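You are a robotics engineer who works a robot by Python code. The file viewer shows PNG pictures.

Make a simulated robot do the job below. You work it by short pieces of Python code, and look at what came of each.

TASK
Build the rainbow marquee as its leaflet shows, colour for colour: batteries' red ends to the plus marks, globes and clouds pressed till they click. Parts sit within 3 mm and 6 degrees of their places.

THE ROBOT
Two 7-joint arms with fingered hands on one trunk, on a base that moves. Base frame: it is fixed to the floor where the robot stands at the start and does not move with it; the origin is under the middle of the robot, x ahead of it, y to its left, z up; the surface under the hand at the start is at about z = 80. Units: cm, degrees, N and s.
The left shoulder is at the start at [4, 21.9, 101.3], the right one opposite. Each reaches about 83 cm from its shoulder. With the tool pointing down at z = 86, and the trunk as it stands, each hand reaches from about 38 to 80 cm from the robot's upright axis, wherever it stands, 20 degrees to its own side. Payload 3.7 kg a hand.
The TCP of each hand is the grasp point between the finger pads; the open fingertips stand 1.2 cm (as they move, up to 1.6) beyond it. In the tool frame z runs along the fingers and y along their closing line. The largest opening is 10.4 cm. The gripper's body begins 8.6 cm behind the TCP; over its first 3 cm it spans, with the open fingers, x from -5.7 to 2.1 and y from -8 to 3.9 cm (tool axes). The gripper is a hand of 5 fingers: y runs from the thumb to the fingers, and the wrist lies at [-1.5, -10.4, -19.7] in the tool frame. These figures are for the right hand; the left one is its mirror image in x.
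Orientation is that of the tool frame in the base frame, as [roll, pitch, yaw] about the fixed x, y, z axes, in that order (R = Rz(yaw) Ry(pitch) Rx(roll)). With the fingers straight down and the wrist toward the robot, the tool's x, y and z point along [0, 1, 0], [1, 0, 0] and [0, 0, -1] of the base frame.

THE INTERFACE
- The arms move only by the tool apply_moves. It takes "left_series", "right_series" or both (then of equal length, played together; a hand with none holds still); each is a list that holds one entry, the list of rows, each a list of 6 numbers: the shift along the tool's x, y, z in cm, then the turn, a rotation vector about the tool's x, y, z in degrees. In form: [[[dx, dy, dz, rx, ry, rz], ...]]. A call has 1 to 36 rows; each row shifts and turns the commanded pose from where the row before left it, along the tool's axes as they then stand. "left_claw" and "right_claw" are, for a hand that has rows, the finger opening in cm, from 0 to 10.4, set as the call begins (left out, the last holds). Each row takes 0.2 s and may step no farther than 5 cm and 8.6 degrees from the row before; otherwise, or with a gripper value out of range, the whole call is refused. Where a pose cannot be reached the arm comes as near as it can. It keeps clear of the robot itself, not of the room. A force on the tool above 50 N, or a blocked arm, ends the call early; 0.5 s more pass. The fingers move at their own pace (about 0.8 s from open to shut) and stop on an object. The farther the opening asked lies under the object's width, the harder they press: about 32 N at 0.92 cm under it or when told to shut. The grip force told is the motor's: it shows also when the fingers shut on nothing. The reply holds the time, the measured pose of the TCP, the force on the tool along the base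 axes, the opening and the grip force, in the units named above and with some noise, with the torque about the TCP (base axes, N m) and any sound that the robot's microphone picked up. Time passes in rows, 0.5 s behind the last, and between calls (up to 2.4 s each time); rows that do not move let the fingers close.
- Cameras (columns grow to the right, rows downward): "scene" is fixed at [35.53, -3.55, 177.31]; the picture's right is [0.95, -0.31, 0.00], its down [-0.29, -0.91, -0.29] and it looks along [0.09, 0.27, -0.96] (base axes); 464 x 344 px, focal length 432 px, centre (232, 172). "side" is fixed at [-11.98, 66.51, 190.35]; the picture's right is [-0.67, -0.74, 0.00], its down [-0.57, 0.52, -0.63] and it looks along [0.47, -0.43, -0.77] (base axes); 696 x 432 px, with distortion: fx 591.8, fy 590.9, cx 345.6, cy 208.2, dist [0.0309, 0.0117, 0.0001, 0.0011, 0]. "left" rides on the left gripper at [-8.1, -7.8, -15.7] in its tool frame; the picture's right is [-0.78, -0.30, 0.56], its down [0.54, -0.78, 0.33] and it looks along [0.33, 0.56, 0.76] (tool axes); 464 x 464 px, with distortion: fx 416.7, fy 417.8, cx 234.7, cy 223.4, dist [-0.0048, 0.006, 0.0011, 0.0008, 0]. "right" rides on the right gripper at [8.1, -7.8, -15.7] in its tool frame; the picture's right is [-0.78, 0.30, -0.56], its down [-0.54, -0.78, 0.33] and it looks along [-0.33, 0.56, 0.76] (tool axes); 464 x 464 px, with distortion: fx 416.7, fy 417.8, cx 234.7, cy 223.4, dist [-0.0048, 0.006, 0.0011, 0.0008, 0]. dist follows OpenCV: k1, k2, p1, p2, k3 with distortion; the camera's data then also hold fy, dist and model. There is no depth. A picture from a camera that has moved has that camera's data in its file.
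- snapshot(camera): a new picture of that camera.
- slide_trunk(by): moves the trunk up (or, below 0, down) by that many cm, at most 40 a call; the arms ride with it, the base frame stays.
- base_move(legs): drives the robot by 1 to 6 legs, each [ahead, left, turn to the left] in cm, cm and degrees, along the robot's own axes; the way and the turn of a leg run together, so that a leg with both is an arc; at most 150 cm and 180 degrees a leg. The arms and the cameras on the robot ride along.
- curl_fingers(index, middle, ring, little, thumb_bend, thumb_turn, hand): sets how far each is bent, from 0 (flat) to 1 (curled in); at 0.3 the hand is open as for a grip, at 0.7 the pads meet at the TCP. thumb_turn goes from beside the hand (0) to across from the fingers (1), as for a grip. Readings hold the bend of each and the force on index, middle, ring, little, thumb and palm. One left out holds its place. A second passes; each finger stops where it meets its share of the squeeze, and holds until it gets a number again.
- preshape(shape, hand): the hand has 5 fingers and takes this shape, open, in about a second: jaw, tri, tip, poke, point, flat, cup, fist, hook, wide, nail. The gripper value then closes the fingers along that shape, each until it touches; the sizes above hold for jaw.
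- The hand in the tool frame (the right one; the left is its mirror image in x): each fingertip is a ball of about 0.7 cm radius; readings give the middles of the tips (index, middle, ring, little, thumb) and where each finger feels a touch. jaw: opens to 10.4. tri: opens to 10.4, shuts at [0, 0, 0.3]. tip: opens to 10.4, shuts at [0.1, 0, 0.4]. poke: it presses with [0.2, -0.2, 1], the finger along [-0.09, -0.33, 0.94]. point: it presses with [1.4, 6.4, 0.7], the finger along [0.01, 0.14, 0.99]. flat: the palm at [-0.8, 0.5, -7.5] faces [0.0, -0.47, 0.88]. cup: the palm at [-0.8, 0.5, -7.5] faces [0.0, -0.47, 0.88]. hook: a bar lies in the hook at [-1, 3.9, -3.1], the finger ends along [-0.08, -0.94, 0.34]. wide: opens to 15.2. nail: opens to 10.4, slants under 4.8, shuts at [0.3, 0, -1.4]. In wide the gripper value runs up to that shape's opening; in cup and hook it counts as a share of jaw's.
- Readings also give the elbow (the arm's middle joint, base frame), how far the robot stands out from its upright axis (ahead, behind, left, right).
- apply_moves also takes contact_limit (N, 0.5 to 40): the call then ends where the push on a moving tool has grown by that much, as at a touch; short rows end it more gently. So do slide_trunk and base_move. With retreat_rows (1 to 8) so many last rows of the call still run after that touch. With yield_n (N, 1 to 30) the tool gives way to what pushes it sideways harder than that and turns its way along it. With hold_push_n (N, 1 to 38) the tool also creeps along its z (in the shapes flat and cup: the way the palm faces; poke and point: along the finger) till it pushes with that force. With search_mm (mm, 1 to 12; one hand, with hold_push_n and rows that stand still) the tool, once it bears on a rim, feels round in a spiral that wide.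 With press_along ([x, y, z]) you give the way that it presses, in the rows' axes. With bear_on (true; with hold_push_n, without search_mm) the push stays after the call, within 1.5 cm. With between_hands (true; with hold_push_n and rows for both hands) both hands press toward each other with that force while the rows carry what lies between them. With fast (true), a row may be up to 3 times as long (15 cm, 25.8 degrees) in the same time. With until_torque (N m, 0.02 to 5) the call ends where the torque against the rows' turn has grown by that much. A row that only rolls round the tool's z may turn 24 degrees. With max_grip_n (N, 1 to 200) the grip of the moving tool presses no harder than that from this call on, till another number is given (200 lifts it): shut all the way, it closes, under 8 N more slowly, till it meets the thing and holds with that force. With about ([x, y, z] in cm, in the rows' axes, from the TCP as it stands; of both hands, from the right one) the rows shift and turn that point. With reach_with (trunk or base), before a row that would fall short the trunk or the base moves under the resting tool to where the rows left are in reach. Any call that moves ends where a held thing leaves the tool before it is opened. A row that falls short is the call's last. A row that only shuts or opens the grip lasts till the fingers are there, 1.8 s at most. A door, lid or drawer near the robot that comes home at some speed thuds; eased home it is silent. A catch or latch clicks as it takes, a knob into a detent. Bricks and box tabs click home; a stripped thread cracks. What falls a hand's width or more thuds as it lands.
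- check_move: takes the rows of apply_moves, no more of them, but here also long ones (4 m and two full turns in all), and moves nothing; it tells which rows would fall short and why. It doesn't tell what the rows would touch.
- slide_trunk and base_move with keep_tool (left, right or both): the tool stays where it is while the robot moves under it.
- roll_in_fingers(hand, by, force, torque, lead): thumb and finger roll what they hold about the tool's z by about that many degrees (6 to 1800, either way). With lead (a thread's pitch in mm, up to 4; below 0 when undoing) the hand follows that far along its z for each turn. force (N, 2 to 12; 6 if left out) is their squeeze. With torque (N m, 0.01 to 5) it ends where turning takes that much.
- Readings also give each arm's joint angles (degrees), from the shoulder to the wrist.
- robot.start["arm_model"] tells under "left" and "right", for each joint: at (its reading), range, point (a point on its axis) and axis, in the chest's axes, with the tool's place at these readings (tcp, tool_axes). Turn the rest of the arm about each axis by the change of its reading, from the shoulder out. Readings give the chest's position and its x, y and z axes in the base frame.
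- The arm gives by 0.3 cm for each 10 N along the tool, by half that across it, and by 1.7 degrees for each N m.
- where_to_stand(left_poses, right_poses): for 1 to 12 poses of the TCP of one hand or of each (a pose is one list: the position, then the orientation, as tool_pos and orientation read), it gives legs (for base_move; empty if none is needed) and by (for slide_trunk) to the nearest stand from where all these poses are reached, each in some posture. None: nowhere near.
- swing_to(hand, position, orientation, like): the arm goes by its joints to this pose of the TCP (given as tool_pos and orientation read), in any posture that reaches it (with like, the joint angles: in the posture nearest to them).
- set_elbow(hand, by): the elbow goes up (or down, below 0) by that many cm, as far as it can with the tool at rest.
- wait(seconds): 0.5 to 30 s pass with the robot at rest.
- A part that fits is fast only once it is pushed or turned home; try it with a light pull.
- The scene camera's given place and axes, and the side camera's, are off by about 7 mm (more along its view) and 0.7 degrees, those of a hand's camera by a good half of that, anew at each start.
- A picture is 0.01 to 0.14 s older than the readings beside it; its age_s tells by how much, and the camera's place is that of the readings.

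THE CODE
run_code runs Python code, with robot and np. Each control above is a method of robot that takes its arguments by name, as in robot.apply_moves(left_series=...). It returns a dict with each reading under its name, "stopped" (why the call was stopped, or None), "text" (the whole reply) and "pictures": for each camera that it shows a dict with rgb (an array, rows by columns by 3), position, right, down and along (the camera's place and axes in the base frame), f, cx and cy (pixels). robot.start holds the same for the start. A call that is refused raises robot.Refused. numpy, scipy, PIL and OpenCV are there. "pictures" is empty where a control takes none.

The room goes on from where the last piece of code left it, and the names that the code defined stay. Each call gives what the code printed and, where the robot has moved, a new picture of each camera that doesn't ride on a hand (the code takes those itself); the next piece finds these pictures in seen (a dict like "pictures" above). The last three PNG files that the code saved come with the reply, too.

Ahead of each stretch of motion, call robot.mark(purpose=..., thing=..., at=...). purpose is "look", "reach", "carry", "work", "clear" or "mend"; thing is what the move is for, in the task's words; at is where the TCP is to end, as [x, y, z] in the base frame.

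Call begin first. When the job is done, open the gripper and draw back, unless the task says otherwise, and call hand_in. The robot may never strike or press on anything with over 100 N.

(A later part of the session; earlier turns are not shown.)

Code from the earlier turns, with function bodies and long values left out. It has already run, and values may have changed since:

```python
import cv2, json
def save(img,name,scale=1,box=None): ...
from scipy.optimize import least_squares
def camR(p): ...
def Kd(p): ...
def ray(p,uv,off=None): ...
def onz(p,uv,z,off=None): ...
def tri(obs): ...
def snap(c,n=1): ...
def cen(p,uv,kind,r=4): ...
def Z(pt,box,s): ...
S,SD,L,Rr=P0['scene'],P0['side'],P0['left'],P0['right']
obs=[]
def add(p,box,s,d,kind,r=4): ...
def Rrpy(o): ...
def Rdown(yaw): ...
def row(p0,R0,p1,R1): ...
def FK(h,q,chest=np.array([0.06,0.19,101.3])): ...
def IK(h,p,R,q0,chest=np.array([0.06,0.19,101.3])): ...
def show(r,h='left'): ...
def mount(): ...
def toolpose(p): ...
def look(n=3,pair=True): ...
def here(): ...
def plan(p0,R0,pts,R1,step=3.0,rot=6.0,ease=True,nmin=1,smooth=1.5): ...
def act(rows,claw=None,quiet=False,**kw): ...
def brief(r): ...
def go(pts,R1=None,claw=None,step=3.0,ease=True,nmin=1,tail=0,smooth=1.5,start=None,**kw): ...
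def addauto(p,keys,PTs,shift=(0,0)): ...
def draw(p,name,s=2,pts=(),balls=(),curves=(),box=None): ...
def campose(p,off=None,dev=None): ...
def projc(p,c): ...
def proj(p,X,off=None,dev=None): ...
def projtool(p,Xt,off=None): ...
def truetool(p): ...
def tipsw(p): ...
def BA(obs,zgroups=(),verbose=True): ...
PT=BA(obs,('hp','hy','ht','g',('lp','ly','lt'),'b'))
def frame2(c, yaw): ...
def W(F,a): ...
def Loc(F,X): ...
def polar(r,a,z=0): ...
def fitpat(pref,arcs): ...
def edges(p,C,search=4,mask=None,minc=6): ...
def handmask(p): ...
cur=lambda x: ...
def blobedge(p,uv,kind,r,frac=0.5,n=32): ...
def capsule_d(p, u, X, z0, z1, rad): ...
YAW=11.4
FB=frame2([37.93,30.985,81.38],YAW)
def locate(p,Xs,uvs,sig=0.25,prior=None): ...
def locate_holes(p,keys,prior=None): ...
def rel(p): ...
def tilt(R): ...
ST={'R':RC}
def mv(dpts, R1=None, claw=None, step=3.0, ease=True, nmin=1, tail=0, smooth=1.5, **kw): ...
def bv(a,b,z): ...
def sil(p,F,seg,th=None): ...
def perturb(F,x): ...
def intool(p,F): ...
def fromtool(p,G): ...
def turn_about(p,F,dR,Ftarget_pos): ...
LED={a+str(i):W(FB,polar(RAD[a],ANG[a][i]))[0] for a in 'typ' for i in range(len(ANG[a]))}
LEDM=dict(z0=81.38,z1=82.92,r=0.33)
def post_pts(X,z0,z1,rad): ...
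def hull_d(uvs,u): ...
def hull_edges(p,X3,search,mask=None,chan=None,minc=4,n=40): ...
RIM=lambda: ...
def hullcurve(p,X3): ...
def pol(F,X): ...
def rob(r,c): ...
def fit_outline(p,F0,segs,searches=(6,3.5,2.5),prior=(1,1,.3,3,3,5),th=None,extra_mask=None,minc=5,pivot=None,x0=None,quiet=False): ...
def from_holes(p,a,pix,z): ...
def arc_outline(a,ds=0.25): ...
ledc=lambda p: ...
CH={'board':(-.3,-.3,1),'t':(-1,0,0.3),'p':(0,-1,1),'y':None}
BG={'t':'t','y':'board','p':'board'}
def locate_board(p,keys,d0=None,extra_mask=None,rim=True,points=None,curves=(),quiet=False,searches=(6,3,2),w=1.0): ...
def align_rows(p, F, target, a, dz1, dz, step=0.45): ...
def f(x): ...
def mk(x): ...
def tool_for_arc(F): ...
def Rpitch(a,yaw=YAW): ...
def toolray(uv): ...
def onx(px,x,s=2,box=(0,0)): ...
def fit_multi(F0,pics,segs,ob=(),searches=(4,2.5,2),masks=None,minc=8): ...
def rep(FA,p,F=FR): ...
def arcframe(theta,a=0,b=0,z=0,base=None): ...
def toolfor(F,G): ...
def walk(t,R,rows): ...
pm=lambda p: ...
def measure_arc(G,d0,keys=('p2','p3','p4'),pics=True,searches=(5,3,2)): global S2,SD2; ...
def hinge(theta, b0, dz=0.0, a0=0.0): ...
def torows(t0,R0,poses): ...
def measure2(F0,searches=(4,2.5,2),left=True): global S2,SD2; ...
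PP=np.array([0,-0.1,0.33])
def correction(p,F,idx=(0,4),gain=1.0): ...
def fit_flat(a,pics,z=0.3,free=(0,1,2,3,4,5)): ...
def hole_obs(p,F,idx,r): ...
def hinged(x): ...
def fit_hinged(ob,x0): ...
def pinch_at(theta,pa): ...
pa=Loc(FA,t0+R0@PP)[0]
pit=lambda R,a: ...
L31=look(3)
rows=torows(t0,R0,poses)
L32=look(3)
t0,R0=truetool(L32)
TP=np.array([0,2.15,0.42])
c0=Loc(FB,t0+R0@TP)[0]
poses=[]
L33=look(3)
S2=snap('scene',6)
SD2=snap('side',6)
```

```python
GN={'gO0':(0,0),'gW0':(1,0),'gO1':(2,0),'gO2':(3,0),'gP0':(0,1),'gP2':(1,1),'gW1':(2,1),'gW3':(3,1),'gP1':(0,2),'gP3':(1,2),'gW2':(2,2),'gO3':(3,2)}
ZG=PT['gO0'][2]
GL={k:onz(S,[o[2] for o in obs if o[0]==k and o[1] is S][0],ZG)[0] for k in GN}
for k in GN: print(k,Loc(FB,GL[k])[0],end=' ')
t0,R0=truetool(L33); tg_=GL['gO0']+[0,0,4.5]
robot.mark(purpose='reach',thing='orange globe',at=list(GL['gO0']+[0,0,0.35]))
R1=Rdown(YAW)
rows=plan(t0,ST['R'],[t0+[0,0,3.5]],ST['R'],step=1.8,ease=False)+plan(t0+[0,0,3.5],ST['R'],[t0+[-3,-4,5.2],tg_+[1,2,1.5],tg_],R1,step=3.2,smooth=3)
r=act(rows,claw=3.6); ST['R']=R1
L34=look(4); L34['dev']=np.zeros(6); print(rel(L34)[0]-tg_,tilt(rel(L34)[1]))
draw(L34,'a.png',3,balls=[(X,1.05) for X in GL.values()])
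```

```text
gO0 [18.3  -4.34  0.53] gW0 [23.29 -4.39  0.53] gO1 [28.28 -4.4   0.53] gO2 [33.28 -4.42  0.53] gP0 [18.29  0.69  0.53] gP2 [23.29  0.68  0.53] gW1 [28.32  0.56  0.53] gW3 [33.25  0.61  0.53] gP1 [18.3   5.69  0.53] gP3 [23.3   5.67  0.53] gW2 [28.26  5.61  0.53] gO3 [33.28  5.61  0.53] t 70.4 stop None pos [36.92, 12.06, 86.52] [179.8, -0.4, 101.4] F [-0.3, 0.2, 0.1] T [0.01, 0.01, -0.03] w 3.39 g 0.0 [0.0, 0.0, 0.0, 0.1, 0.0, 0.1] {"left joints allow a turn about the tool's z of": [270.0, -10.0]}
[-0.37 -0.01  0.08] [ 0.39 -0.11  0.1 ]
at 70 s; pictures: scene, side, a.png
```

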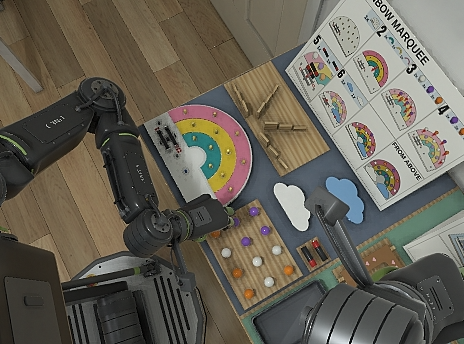

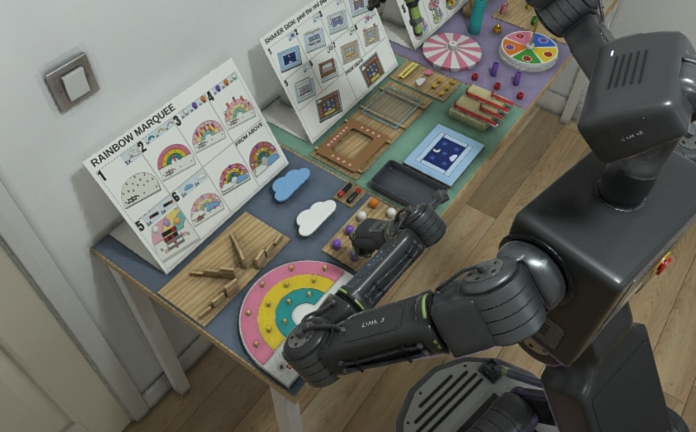

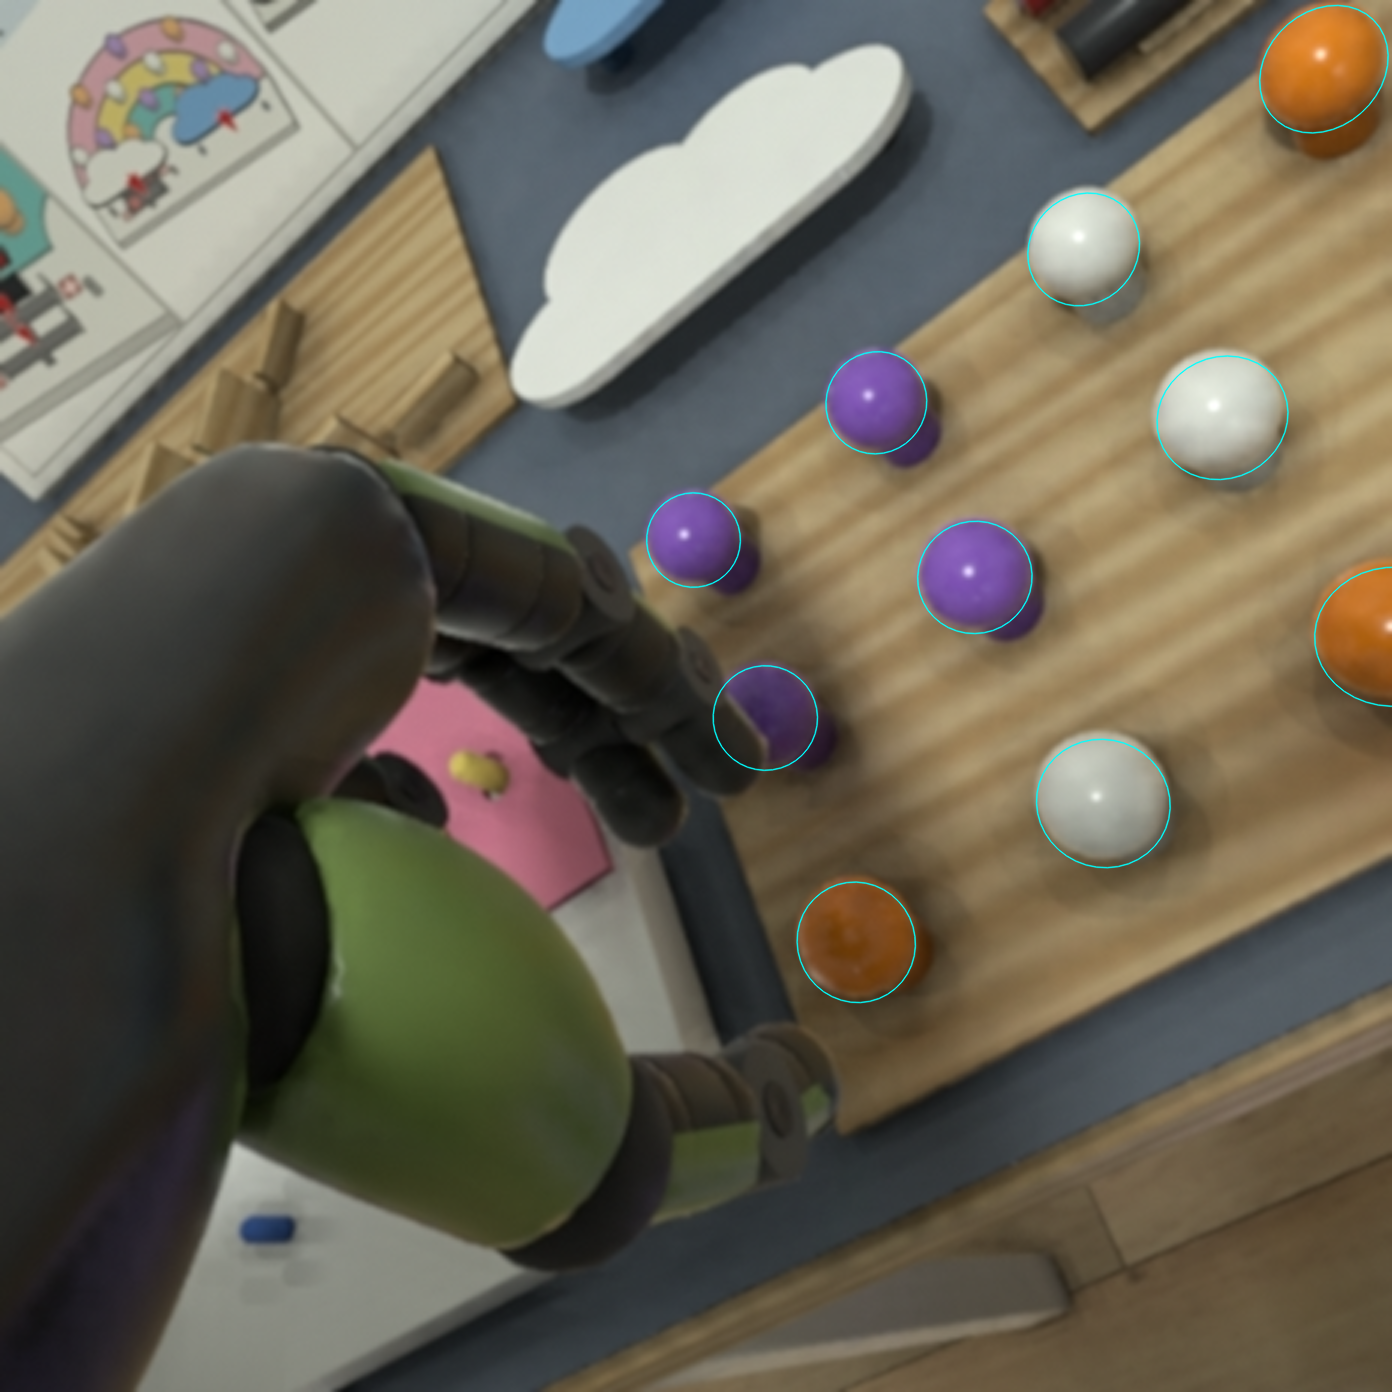

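```python
def sph_circle(p,X,rad,n=48,dev=None):
    R,t=campose(p,dev=dev); v=X-t; d=np.linalg.norm(v); v=v/d; a=np.cross(v,[0.3,0.2,1]);a/=np.linalg.norm(a);b=np.cross(v,a); th=np.linspace(0,2*np.pi,n,endpoint=False)
    return X-v*rad*rad/d+rad*np.sqrt(1-(rad/d)**2)*(np.outer(np.cos(th),a)+np.outer(np.sin(th),b))
def sph_d(p,u,X,rad,dev=None):
    R,t=campose(p,dev=dev); K,dd=Kd(p); n=cv2.undistortPoints((u.reshape(-1,1,2)+0.5),K,dd).reshape(-1,2); v=np.c_[n,np.ones(len(n))]@R.T; v/=np.linalg.norm(v,axis=1)[:,None]
    w=X-t; d=np.linalg.norm(w); return (np.arccos(np.clip(v@w/d,-1,1))-np.arcsin(rad/d))*p['f']
GM=dict(R=1.05,rn=0.72,h=1.55)
def neck_pts(X,axis=(0,0,-1),h=None,rn=None):
    h=h or GM['h']; rn=rn or GM['rn']; ax=np.array(axis,float); ax/=np.linalg.norm(ax); a=np.cross(ax,[1,0,0]);a/=np.linalg.norm(a);b=np.cross(ax,a); th=np.linspace(0,2*np.pi,40,endpoint=False)
    c=rn*(np.outer(np.cos(th),a)+np.outer(np.sin(th),b)); return np.vstack([X+ax*h+c,X+ax*0.4+c])
def globe_edges(p,X,sr,mask=None,axis=(0,0,-1),chan=None,minc=4):
    us=hull_edges(p,sph_circle(p,X,GM['R']),sr,mask,chan,minc,n=56)
    un=hull_edges(p,neck_pts(X,axis),sr,mask,chan,minc,n=56)
    if len(us): us=us[hull_d(proj(p,neck_pts(X,axis)),us)>2.0]
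    if len(un): un=un[sph_d(p,un,X,GM['R'])>2.5]
    return us,un
GCH={'O':(-1,0.5,0.8),'P':(0.3,1,-1),'W':(0.3,0,-1)}
keys=['gO0','gW0','gP2','gW1','gP1','gP3','gW2','gO3']
GRID=lambda x:{k:W(frame2([x[0],x[1],x[2]],YAW+x[3]),[5*i,5*j,0])[0] for k,(i,j) in GN.items()}
x=np.r_[GL['gO0'],0]; dv=np.zeros(6); mm=np.array([1.05,0.72,1.55]); SG=snap('scene',4); SDG=SD2
for sr in(4,2.5):
    GM.update(R=mm[0],rn=mm[1],h=mm[2]); g=GRID(x); L34['dev']=dv
    E=[(L34,k)+globe_edges(L34,g[k],sr,handmask(L34),chan=GCH[k[1]]) for k in keys]+[(q,k)+globe_edges(q,g[k],2,chan=GCH[k[1]]) for q in(S2,SD2) for k in GN]
    def f(y):
        g=GRID(y[:4]); r=[]
        for p,k,us,un in E:
            d=y[4:10] if p is L34 else None; e=0 if p is L34 else y[13]
            if len(us): r.append(sph_d(p,us,g[k],y[10]+e,d))
            if len(un) and p is L34: r.append(hull_d(proj(p,neck_pts(g[k],h=y[12],rn=y[11]),dev=d),un))
        return np.r_[rob(np.concatenate(r),0.5),y[4:10]/np.array([.12]*3+[.25]*3)]
    s=least_squares(f,np.r_[x,dv,mm,0]); x,dv,mm=s.x[:4],s.x[4:10],s.x[10:13]; print(s.x,np.median(np.abs(s.fun)))
GM.update(R=mm[0],rn=mm[1],h=mm[2]); GL=GRID(x); L34['dev']=dv
draw(L34,'a.png',5,box=(200,0,464,350),balls=[(X,GM['R']) for X in GL.values()],curves=[hullcurve(L34,neck_pts(X)) for X in GL.values()])
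```

```text
[37.31 12.17 81.87  0.   -0.08 -0.   -0.04 -0.01 -0.04 -0.03  1.02  0.71  1.7  -0.05] 0.1679636410461896
[37.3  12.18 81.87  0.   -0.09  0.02 -0.05 -0.02 -0.04 -0.03  1.02  0.71  1.71 -0.04] 0.16565187062045866
at 70 s; pictures: a.png
```

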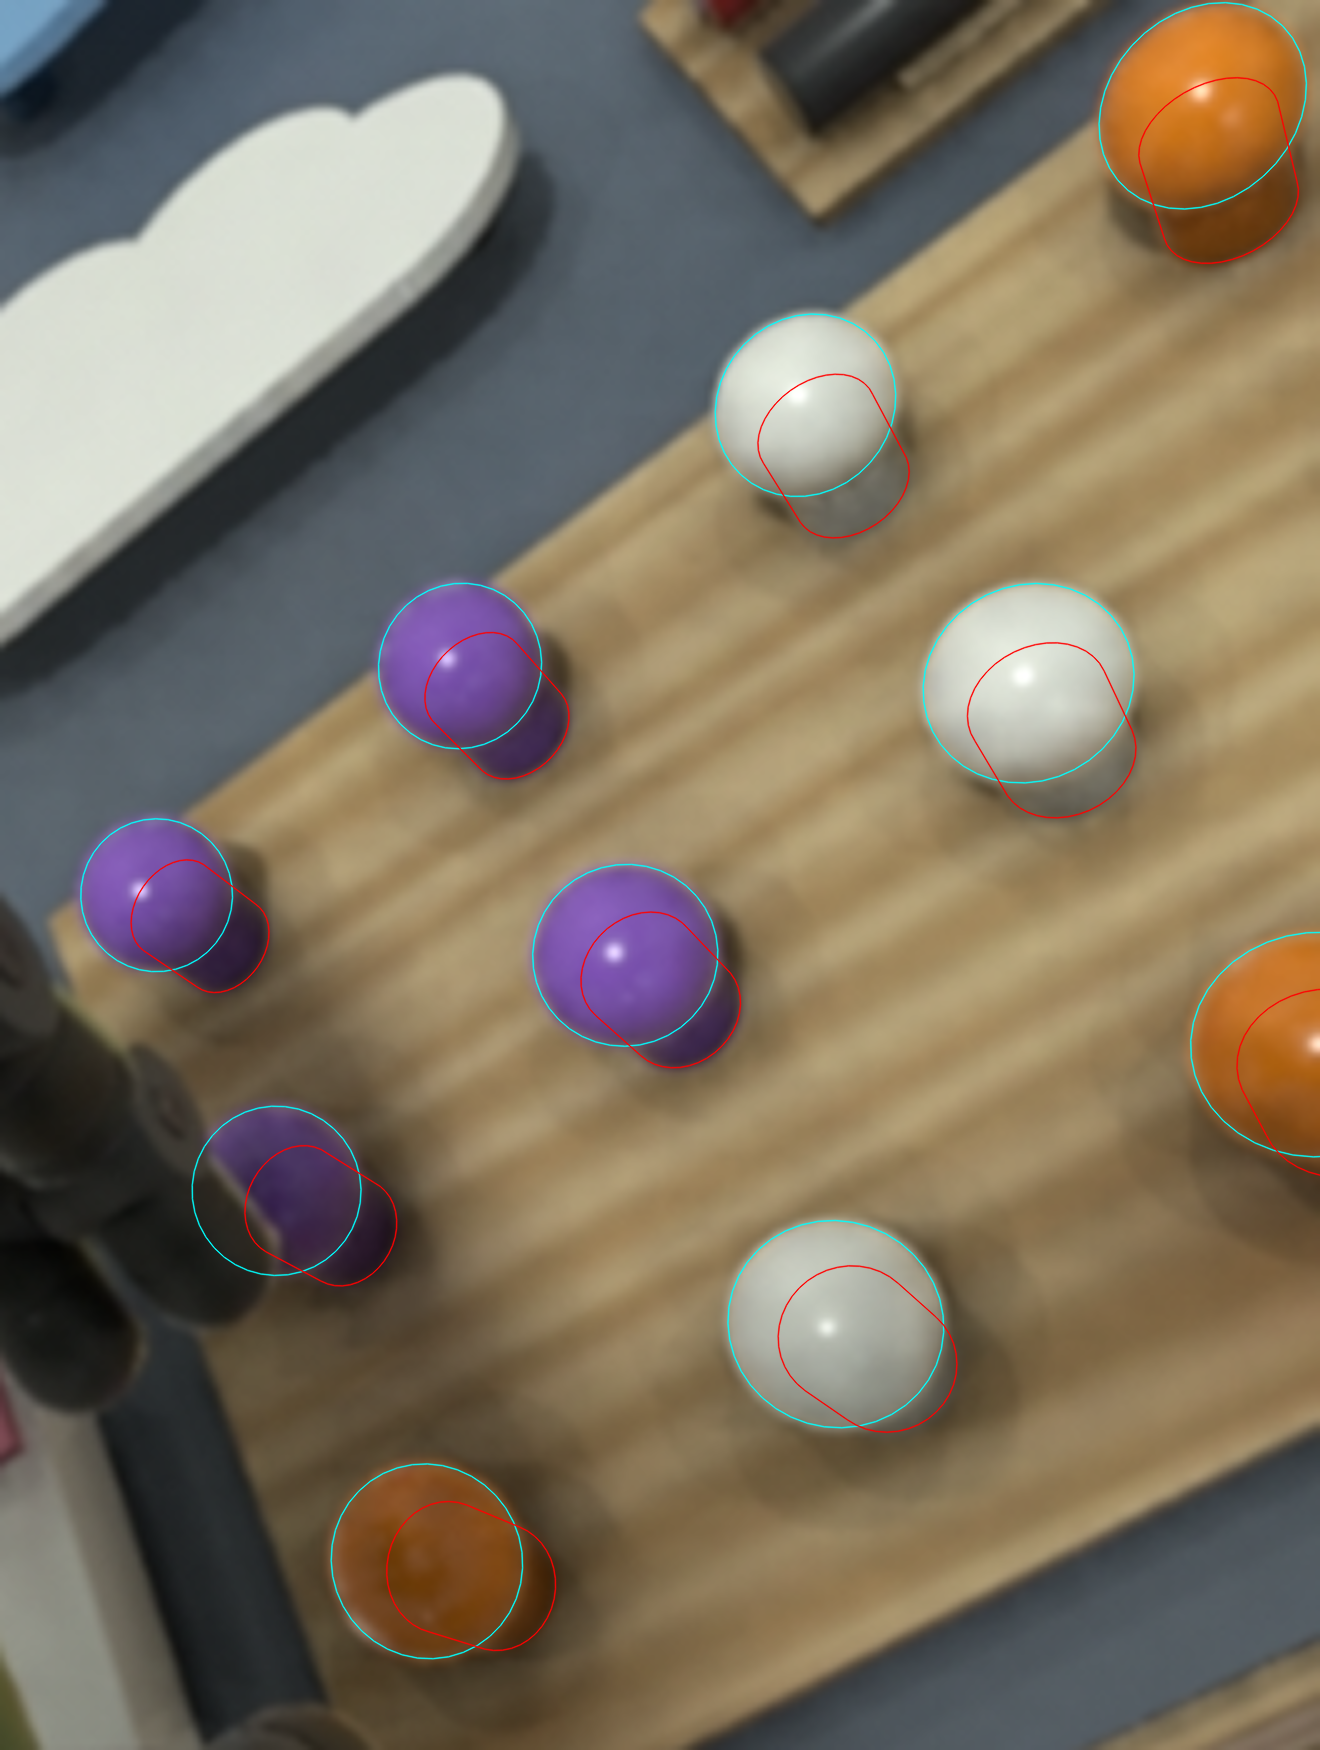

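```python
TRAY=set(GN)
def visible(p,X,mg=12):
    u=proj(p,X)[0]; return mg<u[0]<464-mg and mg<u[1]<464-mg and (X-campose(p)[1])@campose(p)[0][:,2]>0
def handmask(p):
    m=np.zeros((464,464),np.uint8)
    cv2.fillPoly(m,[np.array([[0,190],[75,140],[125,143],[200,165],[215,250],[150,285],[215,340],[228,380],[210,425],[175,440],[0,464]])],1)
    if 'tips' in p:
        u=projtool(p,p['tips']); T=lambda v:(int(v[0]),int(v[1]))
        cv2.line(m,(195,195),T(u[0]),1,40); cv2.line(m,(160,220),T(u[1]),1,38); cv2.line(m,(200,385),T(u[4]),1,50)
    return m
def locate_tray(p,d0=None,keys=None,quiet=False):
    d0=np.zeros(6) if d0 is None else d0.copy(); p['dev']=d0.copy(); m=handmask(p)
    keys=[k for k in (keys or TRAY) if visible(p,GL[k])]
    for sr in(7,3,2):
        E=[(k,globe_edges(p,GL[k],sr,m,chan=GCH[k[1]])[0]) for k in keys]; E=[e for e in E if len(e[1])>8]
        s=least_squares(lambda d:np.r_[rob(np.concatenate([sph_d(p,u,GL[k],GM['R'],d) for k,u in E]),0.5 if sr<5 else 2),1.5*(d-d0)/np.array([.12]*3+[.25]*3)],p['dev']); p['dev']=s.x
    if not quiet: print('tray fit',[k for k,u in E],np.median(np.abs(s.fun[:-6])).round(2),s.x)
GOFF=np.array([0,0.05,0.40])   # where the globe's centre should lie in the tool frame
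def fit_globe(p,col,g0,sig=(0.3,0.3,0.05)):
    # centre in the tool frame and tilt of the neck
    t,R=truetool(p); x=np.zeros(5); m=handmask(p)
    for sr in(6,3,2):
        X=t+R@(g0+x[:3]); ax=R@np.array([x[3],x[4],1.]); us,un=globe_edges(p,X,sr,m,ax,chan=None,minc=3)
        def f(y):
            X=t+R@(g0+y[:3]); r=[sph_d(p,us,X,GM['R'])]
            if len(un): r.append(hull_d(proj(p,neck_pts(X,R@np.array([y[3],y[4],1.]))),un))
            return np.r_[rob(np.concatenate(r),0.5 if sr<5 else 1.5),y[:3]/np.array(sig),y[3:]/0.1]
        s=least_squares(f,x); x=s.x
    g=g0+x[:3]; ax=np.array([x[3],x[4],1.]); ax/=np.linalg.norm(ax)
    print('globe in tool',g,'tilt',np.degrees(x[3:]).round(1),'n',len(us),len(un),'med',np.median(np.abs(s.fun[:-5])).round(2)); return g,ax
def drawglobe(p,g,ax,name,extra=(),s=6,box=(190,230,330,370)):
    t,R=truetool(p); X=t+R@g; draw(p,name,s,box=box,balls=[(X,GM['R'])],curves=[hullcurve(p,neck_pts(X,R@ax))]+list(extra))
k='gO0'; t0,R0=rel(L34); tg_=GL[k]-R0@GOFF
r=mv([tg_-t0+[0,0,2.2],tg_-t0],step=1.6)
L35=look(3); locate_tray(L35,L34['dev']); t0,R0=rel(L35); print('globe in tool',R0.T@(GL[k]-t0))
draw(L35,'a.png',2,balls=[(GL[k],GM['R']) for k in TRAY])
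```

```text
t 71.4 stop None pos [37.39, 12.05, 82.42] [179.9, -0.4, 101.3] F [-0.3, -0.4, 0.4] T [0.05, -0.02, 0.01] w 3.39 g 0.0 [0.0, 0.8, 0.1, 0.1, 0.1, 0.0] {'left_touch': [None, [0.34, 4.43, -0.27], None, None, None], "left joints allow a turn about the tool's z of": [270.0, -20.0]}
tray fit ['gP3', 'gW1', 'gO0', 'gW0', 'gP1', 'gO1', 'gW2', 'gP2'] 0.27 [-0.14  0.09 -0.1   0.1   0.05  0.03]
globe in tool [0.   0.   0.46]
at 71 s; pictures: scene, side, a.png
```

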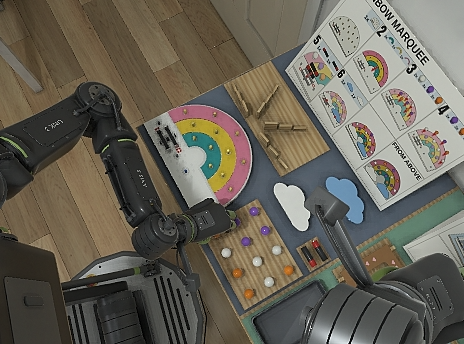

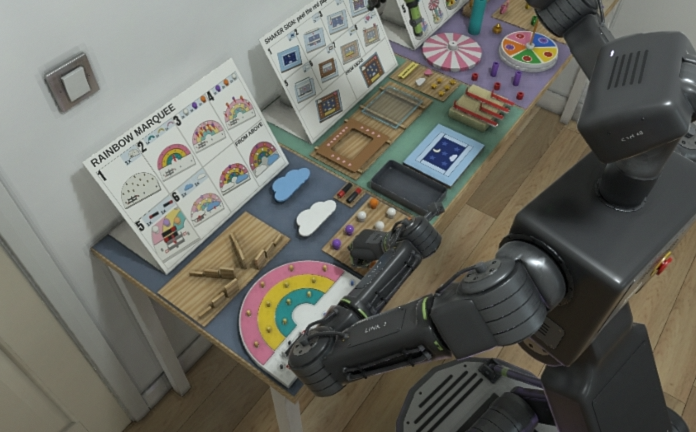

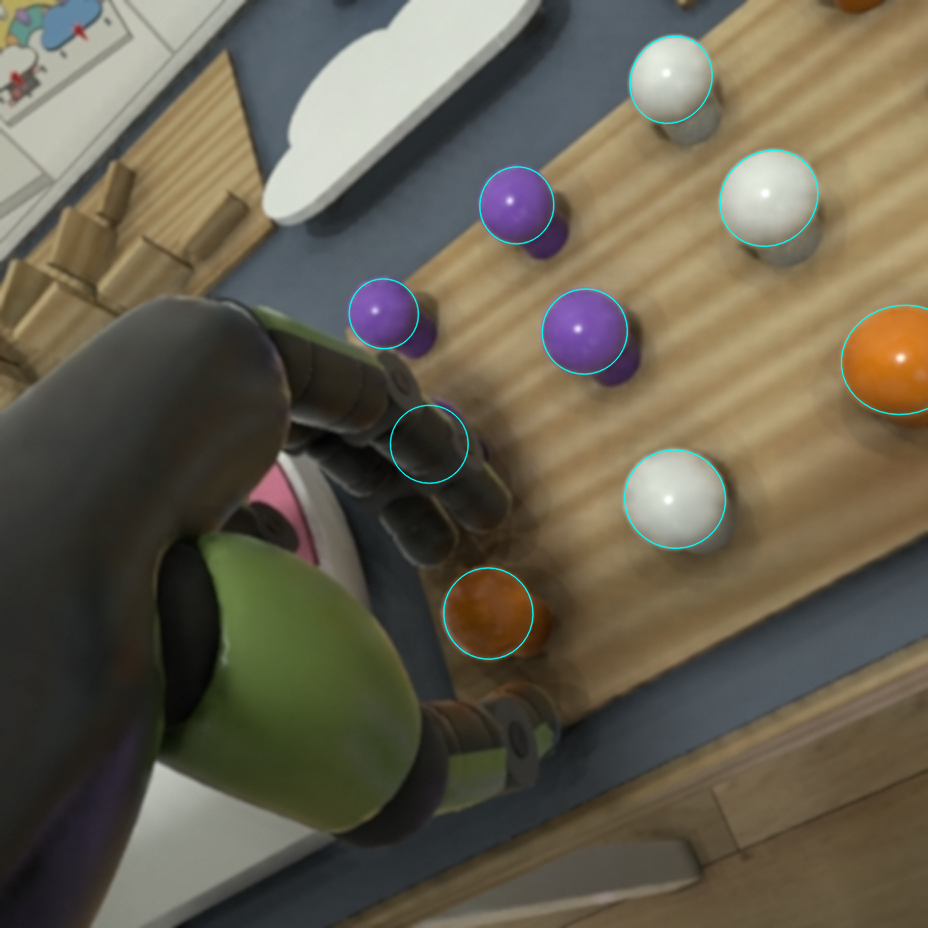

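```python
r=act([[0.]*6]*4,claw=0,max_grip_n=14); print(r['left_fingertips']); TRAY.discard('gO0')
L36=look(3); locate_tray(L36,L35['dev']); g,ax=fit_globe(L36,'O',np.array([0,0,0.46]))
drawglobe(L36,g,ax,'a.png'); draw(L36,'b.png',2,balls=[(GL[k],GM['R']) for k in TRAY])
```

```text
t 73.3 stop None pos [37.4, 12.06, 82.43] [179.8, -0.3, 101.4] F [0.0, 0.6, 1.1] T [-0.03, -0.02, -0.01] w 0.97 g 10.9 [6.5, 4.4, 0.1, 0.1, 10.3, 0.1] {'left_mean force': [0.06, 0.11, 0.52], 'left_touch': [[-0.58, 0.84, 0.4], [0.54, 0.67, 0.26], None, None, [-0.03, -0.99, 0.26]], "left joints allow a turn about the tool's z of": [270.0, -20.0]}
[[-0.96, 1.19, 0.4], [0.87, 1.0, 0.41], [2.46, -0.68, -6.07], [3.54, -0.63, -6.73], [0.11, -1.63, 0.28]]
tray fit ['gP3', 'gW1', 'gW0', 'gP1', 'gO1', 'gW2', 'gP2'] 0.25 [-0.12  0.09 -0.14  0.14  0.01  0.09]
globe in tool [-0.02 -0.13  0.46] tilt [-2.7 -1.9] n 7 14 med 0.22
at 73 s; pictures: scene, side, a.png, b.png
```

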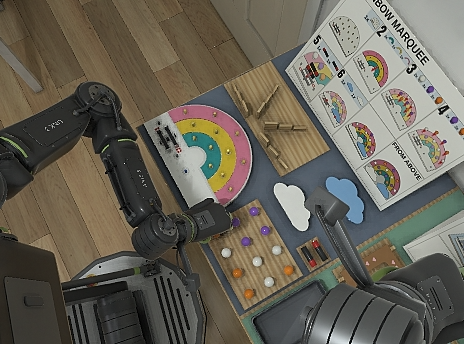

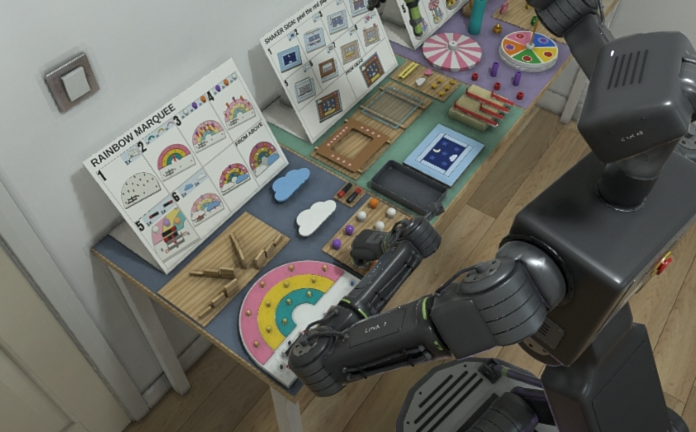

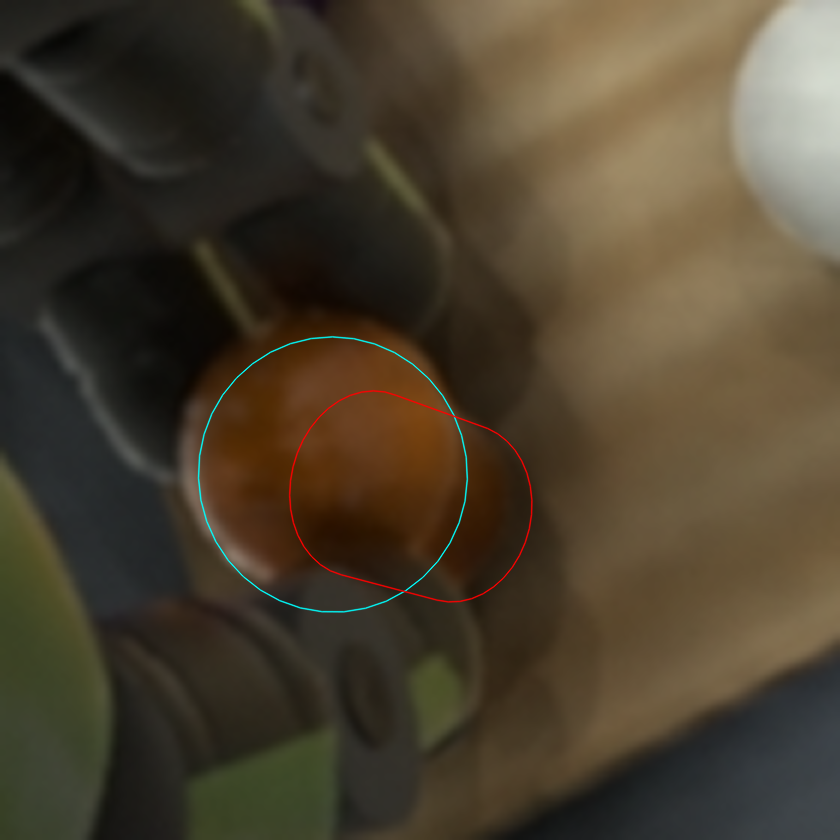

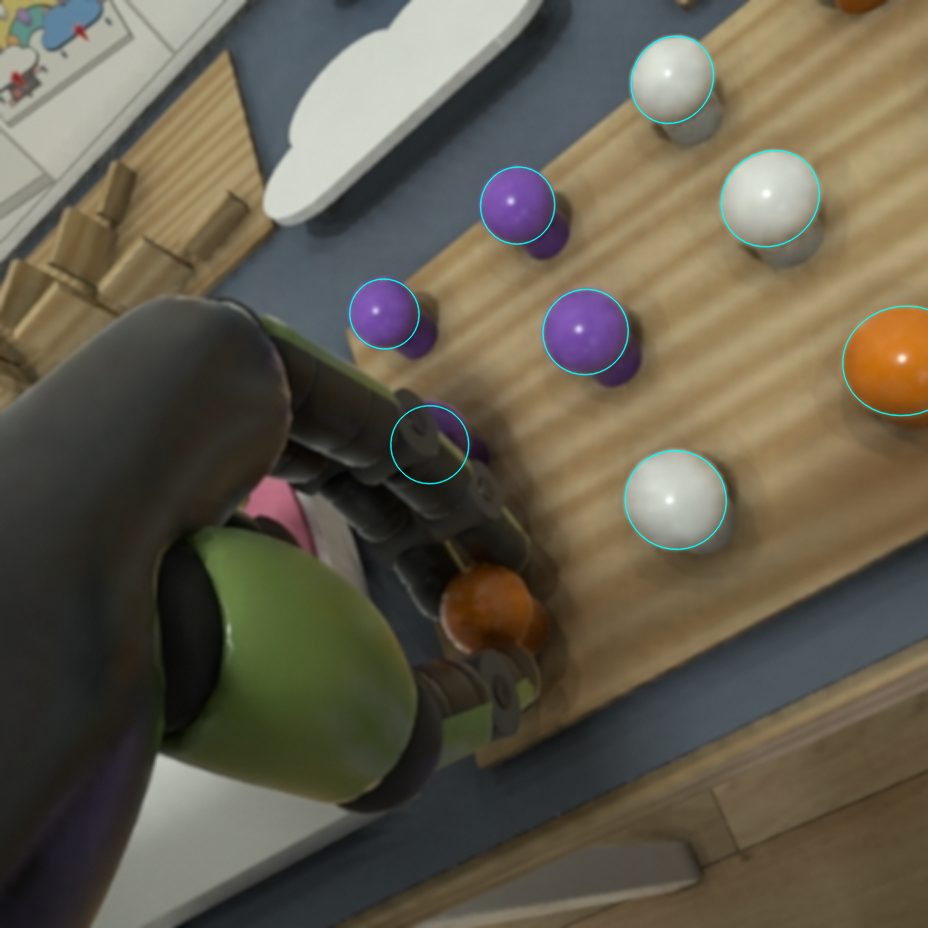

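```python
def thumbmask(p):
    m=np.zeros((464,464),np.uint8); u=projtool(p,p['tips'][4]+[0,-0.2,0])[0]; T=lambda v:(int(v[0]),int(v[1]))
    cv2.line(m,(205,360),T(u),1,44); return m
HCH={'O':(-1,0,1),'P':(0,1,-1),'W':None}
def fit_globe(p,col,g0,sig=(0.3,0.3,0.04),quiet=False):
    t,R=truetool(p); x=np.zeros(5); m=thumbmask(p)
    for sr in(6,3,2):
        X=t+R@(g0+x[:3]); ax=R@np.array([x[3],x[4],1.]); us,un=globe_edges(p,X,sr,m,ax,chan=HCH[col],minc=2)
        def f(y):
            X=t+R@(g0+y[:3]); r=[sph_d(p,us,X,GM['R'])]
            if len(un): r.append(hull_d(proj(p,neck_pts(X,R@np.array([y[3],y[4],1.]))),un))
            return np.r_[rob(np.concatenate(r),0.5 if sr<5 else 1.5),y[:3]/np.array(sig),y[3:]/0.07]
        s=least_squares(f,x); x=s.x
    g=g0+x[:3]; ax=np.array([x[3],x[4],1.]); ax/=np.linalg.norm(ax)
    if not quiet: print('globe in tool',g,'tilt',np.degrees(x[3:]).round(1),'n',len(us),len(un),'med',np.median(np.abs(s.fun[:-5])).round(2))
    return g,ax
g,ax=fit_globe(L36,'O',np.array([0,0,0.42]))
BG.update(t='t',y='y',p='p'); CH['y']=None
PLACED={}
ZSEAT=81.38+0.3+1.7; ZHOV=83.0+0.35+1.7
def led_landmarks(p): return [k for k in LED if k not in PLACED and visible(p,LED[k]+[0,0,0.8],14)]
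t0,R0=rel(L36); X0=t0+R0@g; X1=np.r_[LED['t0'][:2],ZHOV]; d=X1-X0
robot.mark(purpose='carry',thing='orange globe',at=list(t0+d+[0,0,-1.65]))
r=mv([[0,0,3.9],d+[0,0,1.4],d],step=3.0,smooth=2.0)
L37=look(4); L37['dev']=np.zeros(6); print(led_landmarks(L37))
draw(L37,'b.png',3,curves=ledc(L37)+[RIM()])
```

```text
globe in tool [-0.03  0.06  0.42] tilt [ 4.3 -2.3] n 36 15 med 0.29
t 76.9 stop None pos [39.3, 35.18, 85.41] [179.9, -0.3, 101.3] F [0.4, 0.3, -0.3] T [0.0, 0.0, -0.01] w 0.86 g 13.9 [9.1, 4.4, 0.1, 0.0, 14.0, 0.0] {'left_touch': [[-0.67, 0.84, 0.36], [0.5, 0.7, 0.27], None, None, [-0.14, -0.96, 0.27]], "left joints allow a turn about the tool's z of": [30.0, -110.0]}
['t0', 't1', 't2', 'y0', 'y1', 'y2', 'p0', 'p1', 'p2', 'p3']
at 77 s; pictures: scene, side, b.png
```

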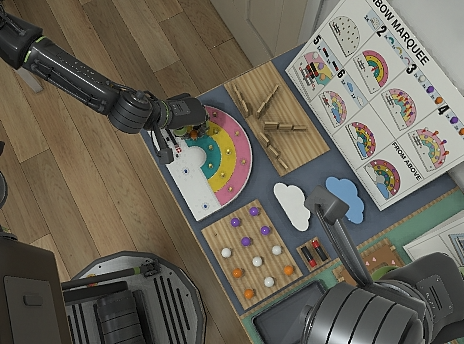

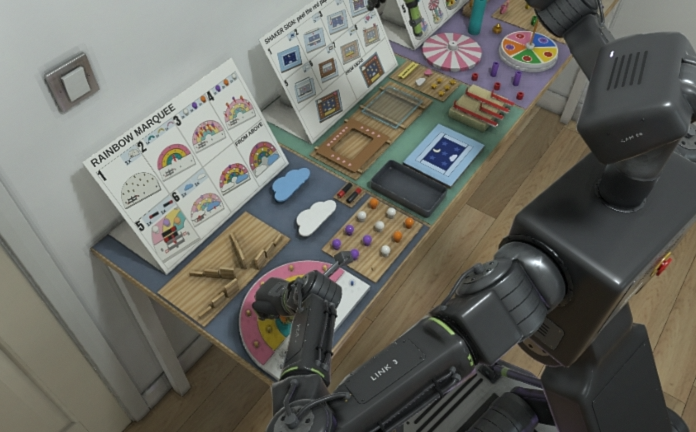

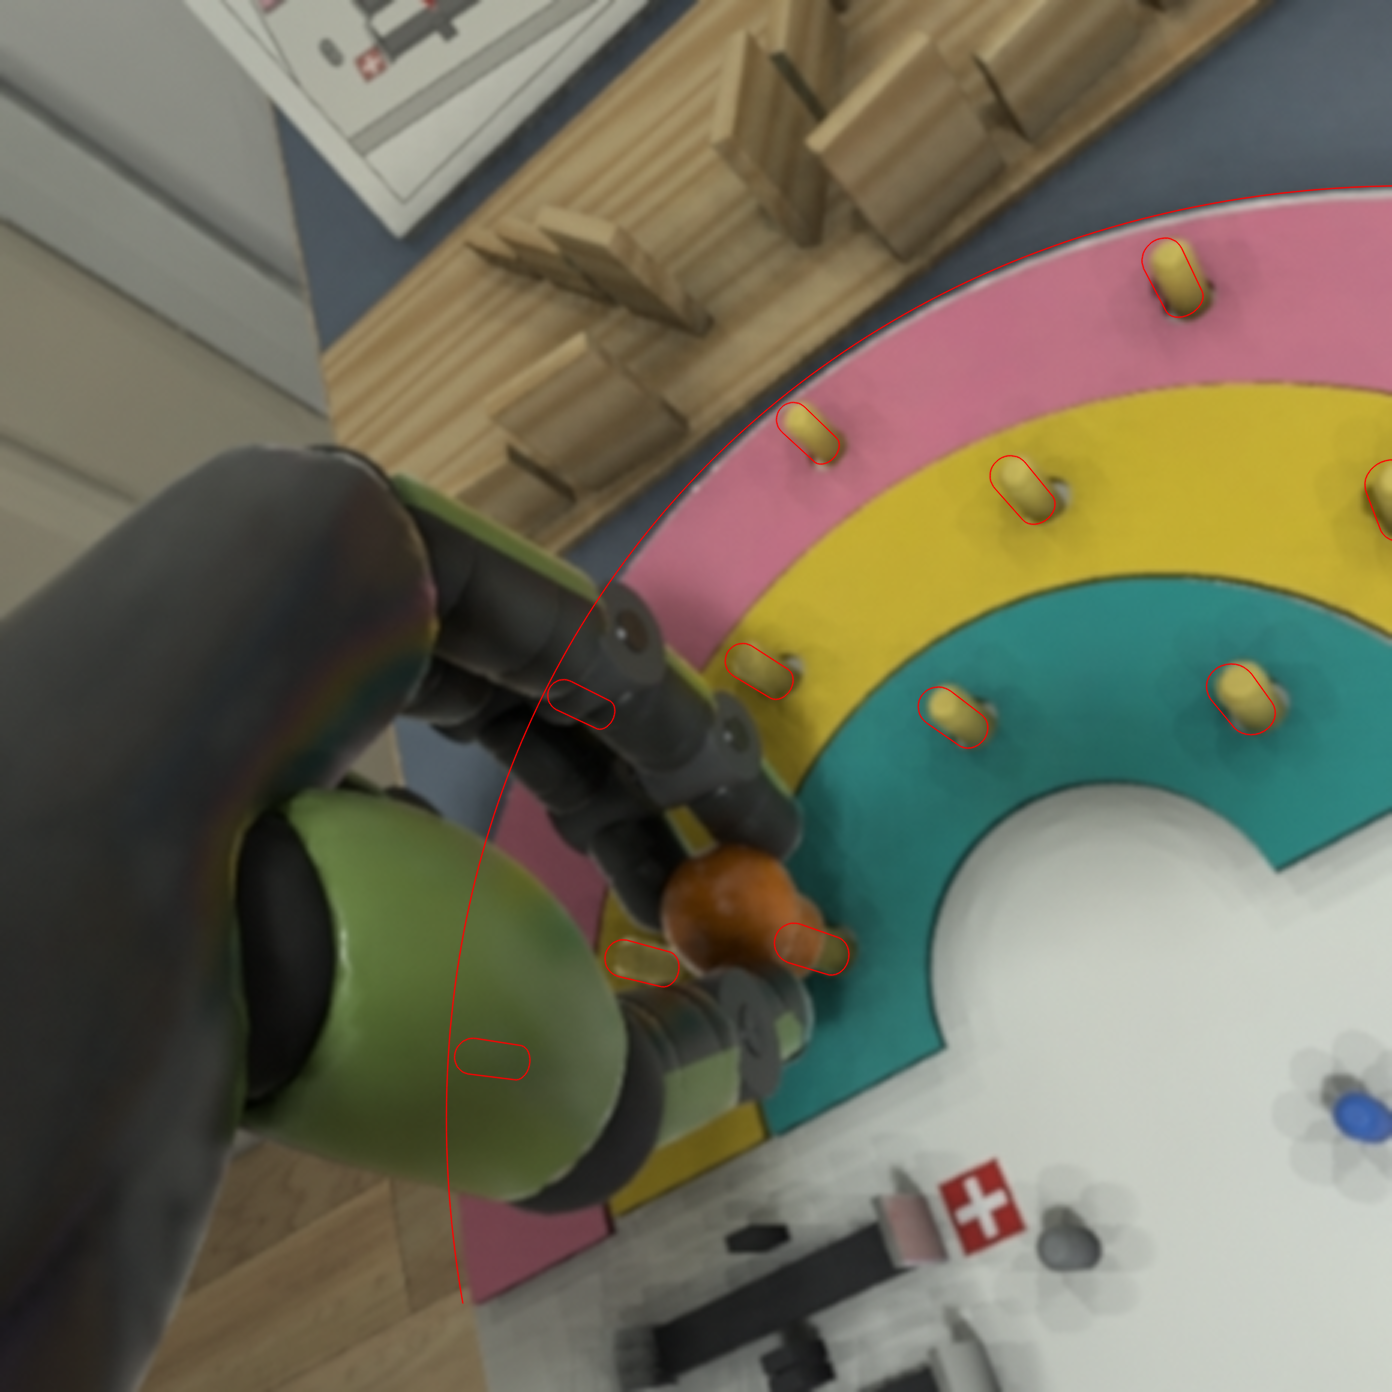

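```python
CH['y']=(0.25,0.25,-1)
def locate_board2(p,d0=None,held=True,quiet=False,skip=()):
    d0=np.zeros(6) if d0 is None else d0.copy(); p['dev']=d0.copy(); m=handmask(p)
    if held: cv2.circle(m,(250,305),38,1,-1)
    for k,c in PLACED.items():
        u=proj(p,np.r_[LED[k][:2],ZSEAT-0.4])[0]; 
    keys=[k for k in led_landmarks(p) if k not in skip]; gk=[k for k in PLACED if visible(p,np.r_[LED[k][:2],ZSEAT],20) and k not in skip]
    M={k:post_pts(LED[k],LEDM['z0']+0.3,LEDM['z1'],LEDM['r']) for k in keys}
    m2=m.copy()
    for k in PLACED:
        X=np.r_[LED[k][:2],ZSEAT]
        for H in(sph_circle(p,X,1.2),neck_pts(X,rn=0.9)): cv2.fillConvexPoly(m2,cv2.convexHull(np.clip(proj(p,H),-2000,2000).astype(np.int32)),1)
    for sr in(6,3,2):
        E=[(k,hull_edges(p,M[k],sr,m2,CH[k[0]],minc=3)) for k in keys]; E=[e for e in E if len(e[1])>12]
        EG=[(k,globe_edges(p,GPOS[k],sr,m)[0]) for k in gk if k in GPOS]; EG=[e for e in EG if len(e[1])>12]
        i,u,n=edges(p,RIM(),sr,m2,12); C=RIM()[i]; c=0.5 if sr<5 else 2
        def f(x):
            r=[hull_d(proj(p,M[k],dev=x),e)*(0.5 if k[0]=='y' else 1) for k,e in E]+[0.7*sph_d(p,e,GPOS[k],GM['R'],x) for k,e in EG]
            if len(i): r.append(0.7*((proj(p,C,dev=x)-u)*n).sum(1))
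            return np.r_[rob(np.concatenate(r),c),1.2*(x-d0)/np.array([.12]*3+[.25]*3)]
        s=least_squares(f,p['dev']); p['dev']=s.x
    if not quiet: print('board fit',[k for k,e in E],[k for k,e in EG],len(i),'med',np.median(np.abs(s.fun[:-6])).round(2),'dev',s.x)
GPOS={}
locate_board2(L37)
g,ax=fit_globe(L37,'O',g); t,R=rel(L37)
print('centre',Loc(FB,t+R@g)-Loc(FB,LED['t0']),'mouth',Loc(FB,t+R@(g+ax*GM['h']))-Loc(FB,LED['t0']))
drawglobe(L37,g,ax,'a.png',ledc(L37),s=8,box=(200,250,320,360)); draw(L37,'b.png',4,curves=ledc(L37)+[RIM()],box=(200,50,464,300))
```

```text
board fit ['t1', 't2', 'y0', 'y1', 'y2', 'p2', 'p3'] [] 59 med 0.21 dev [ 0.01  0.13  0.1  -0.13 -0.11 -0.04]
globe in tool [-0.02  0.11  0.42] tilt [ 2.5 -1.5] n 29 14 med 0.3
centre [[0.08 0.06 3.6 ]] mouth [[-0.    0.02  1.9 ]]
at 77 s; pictures: a.png, b.png
```

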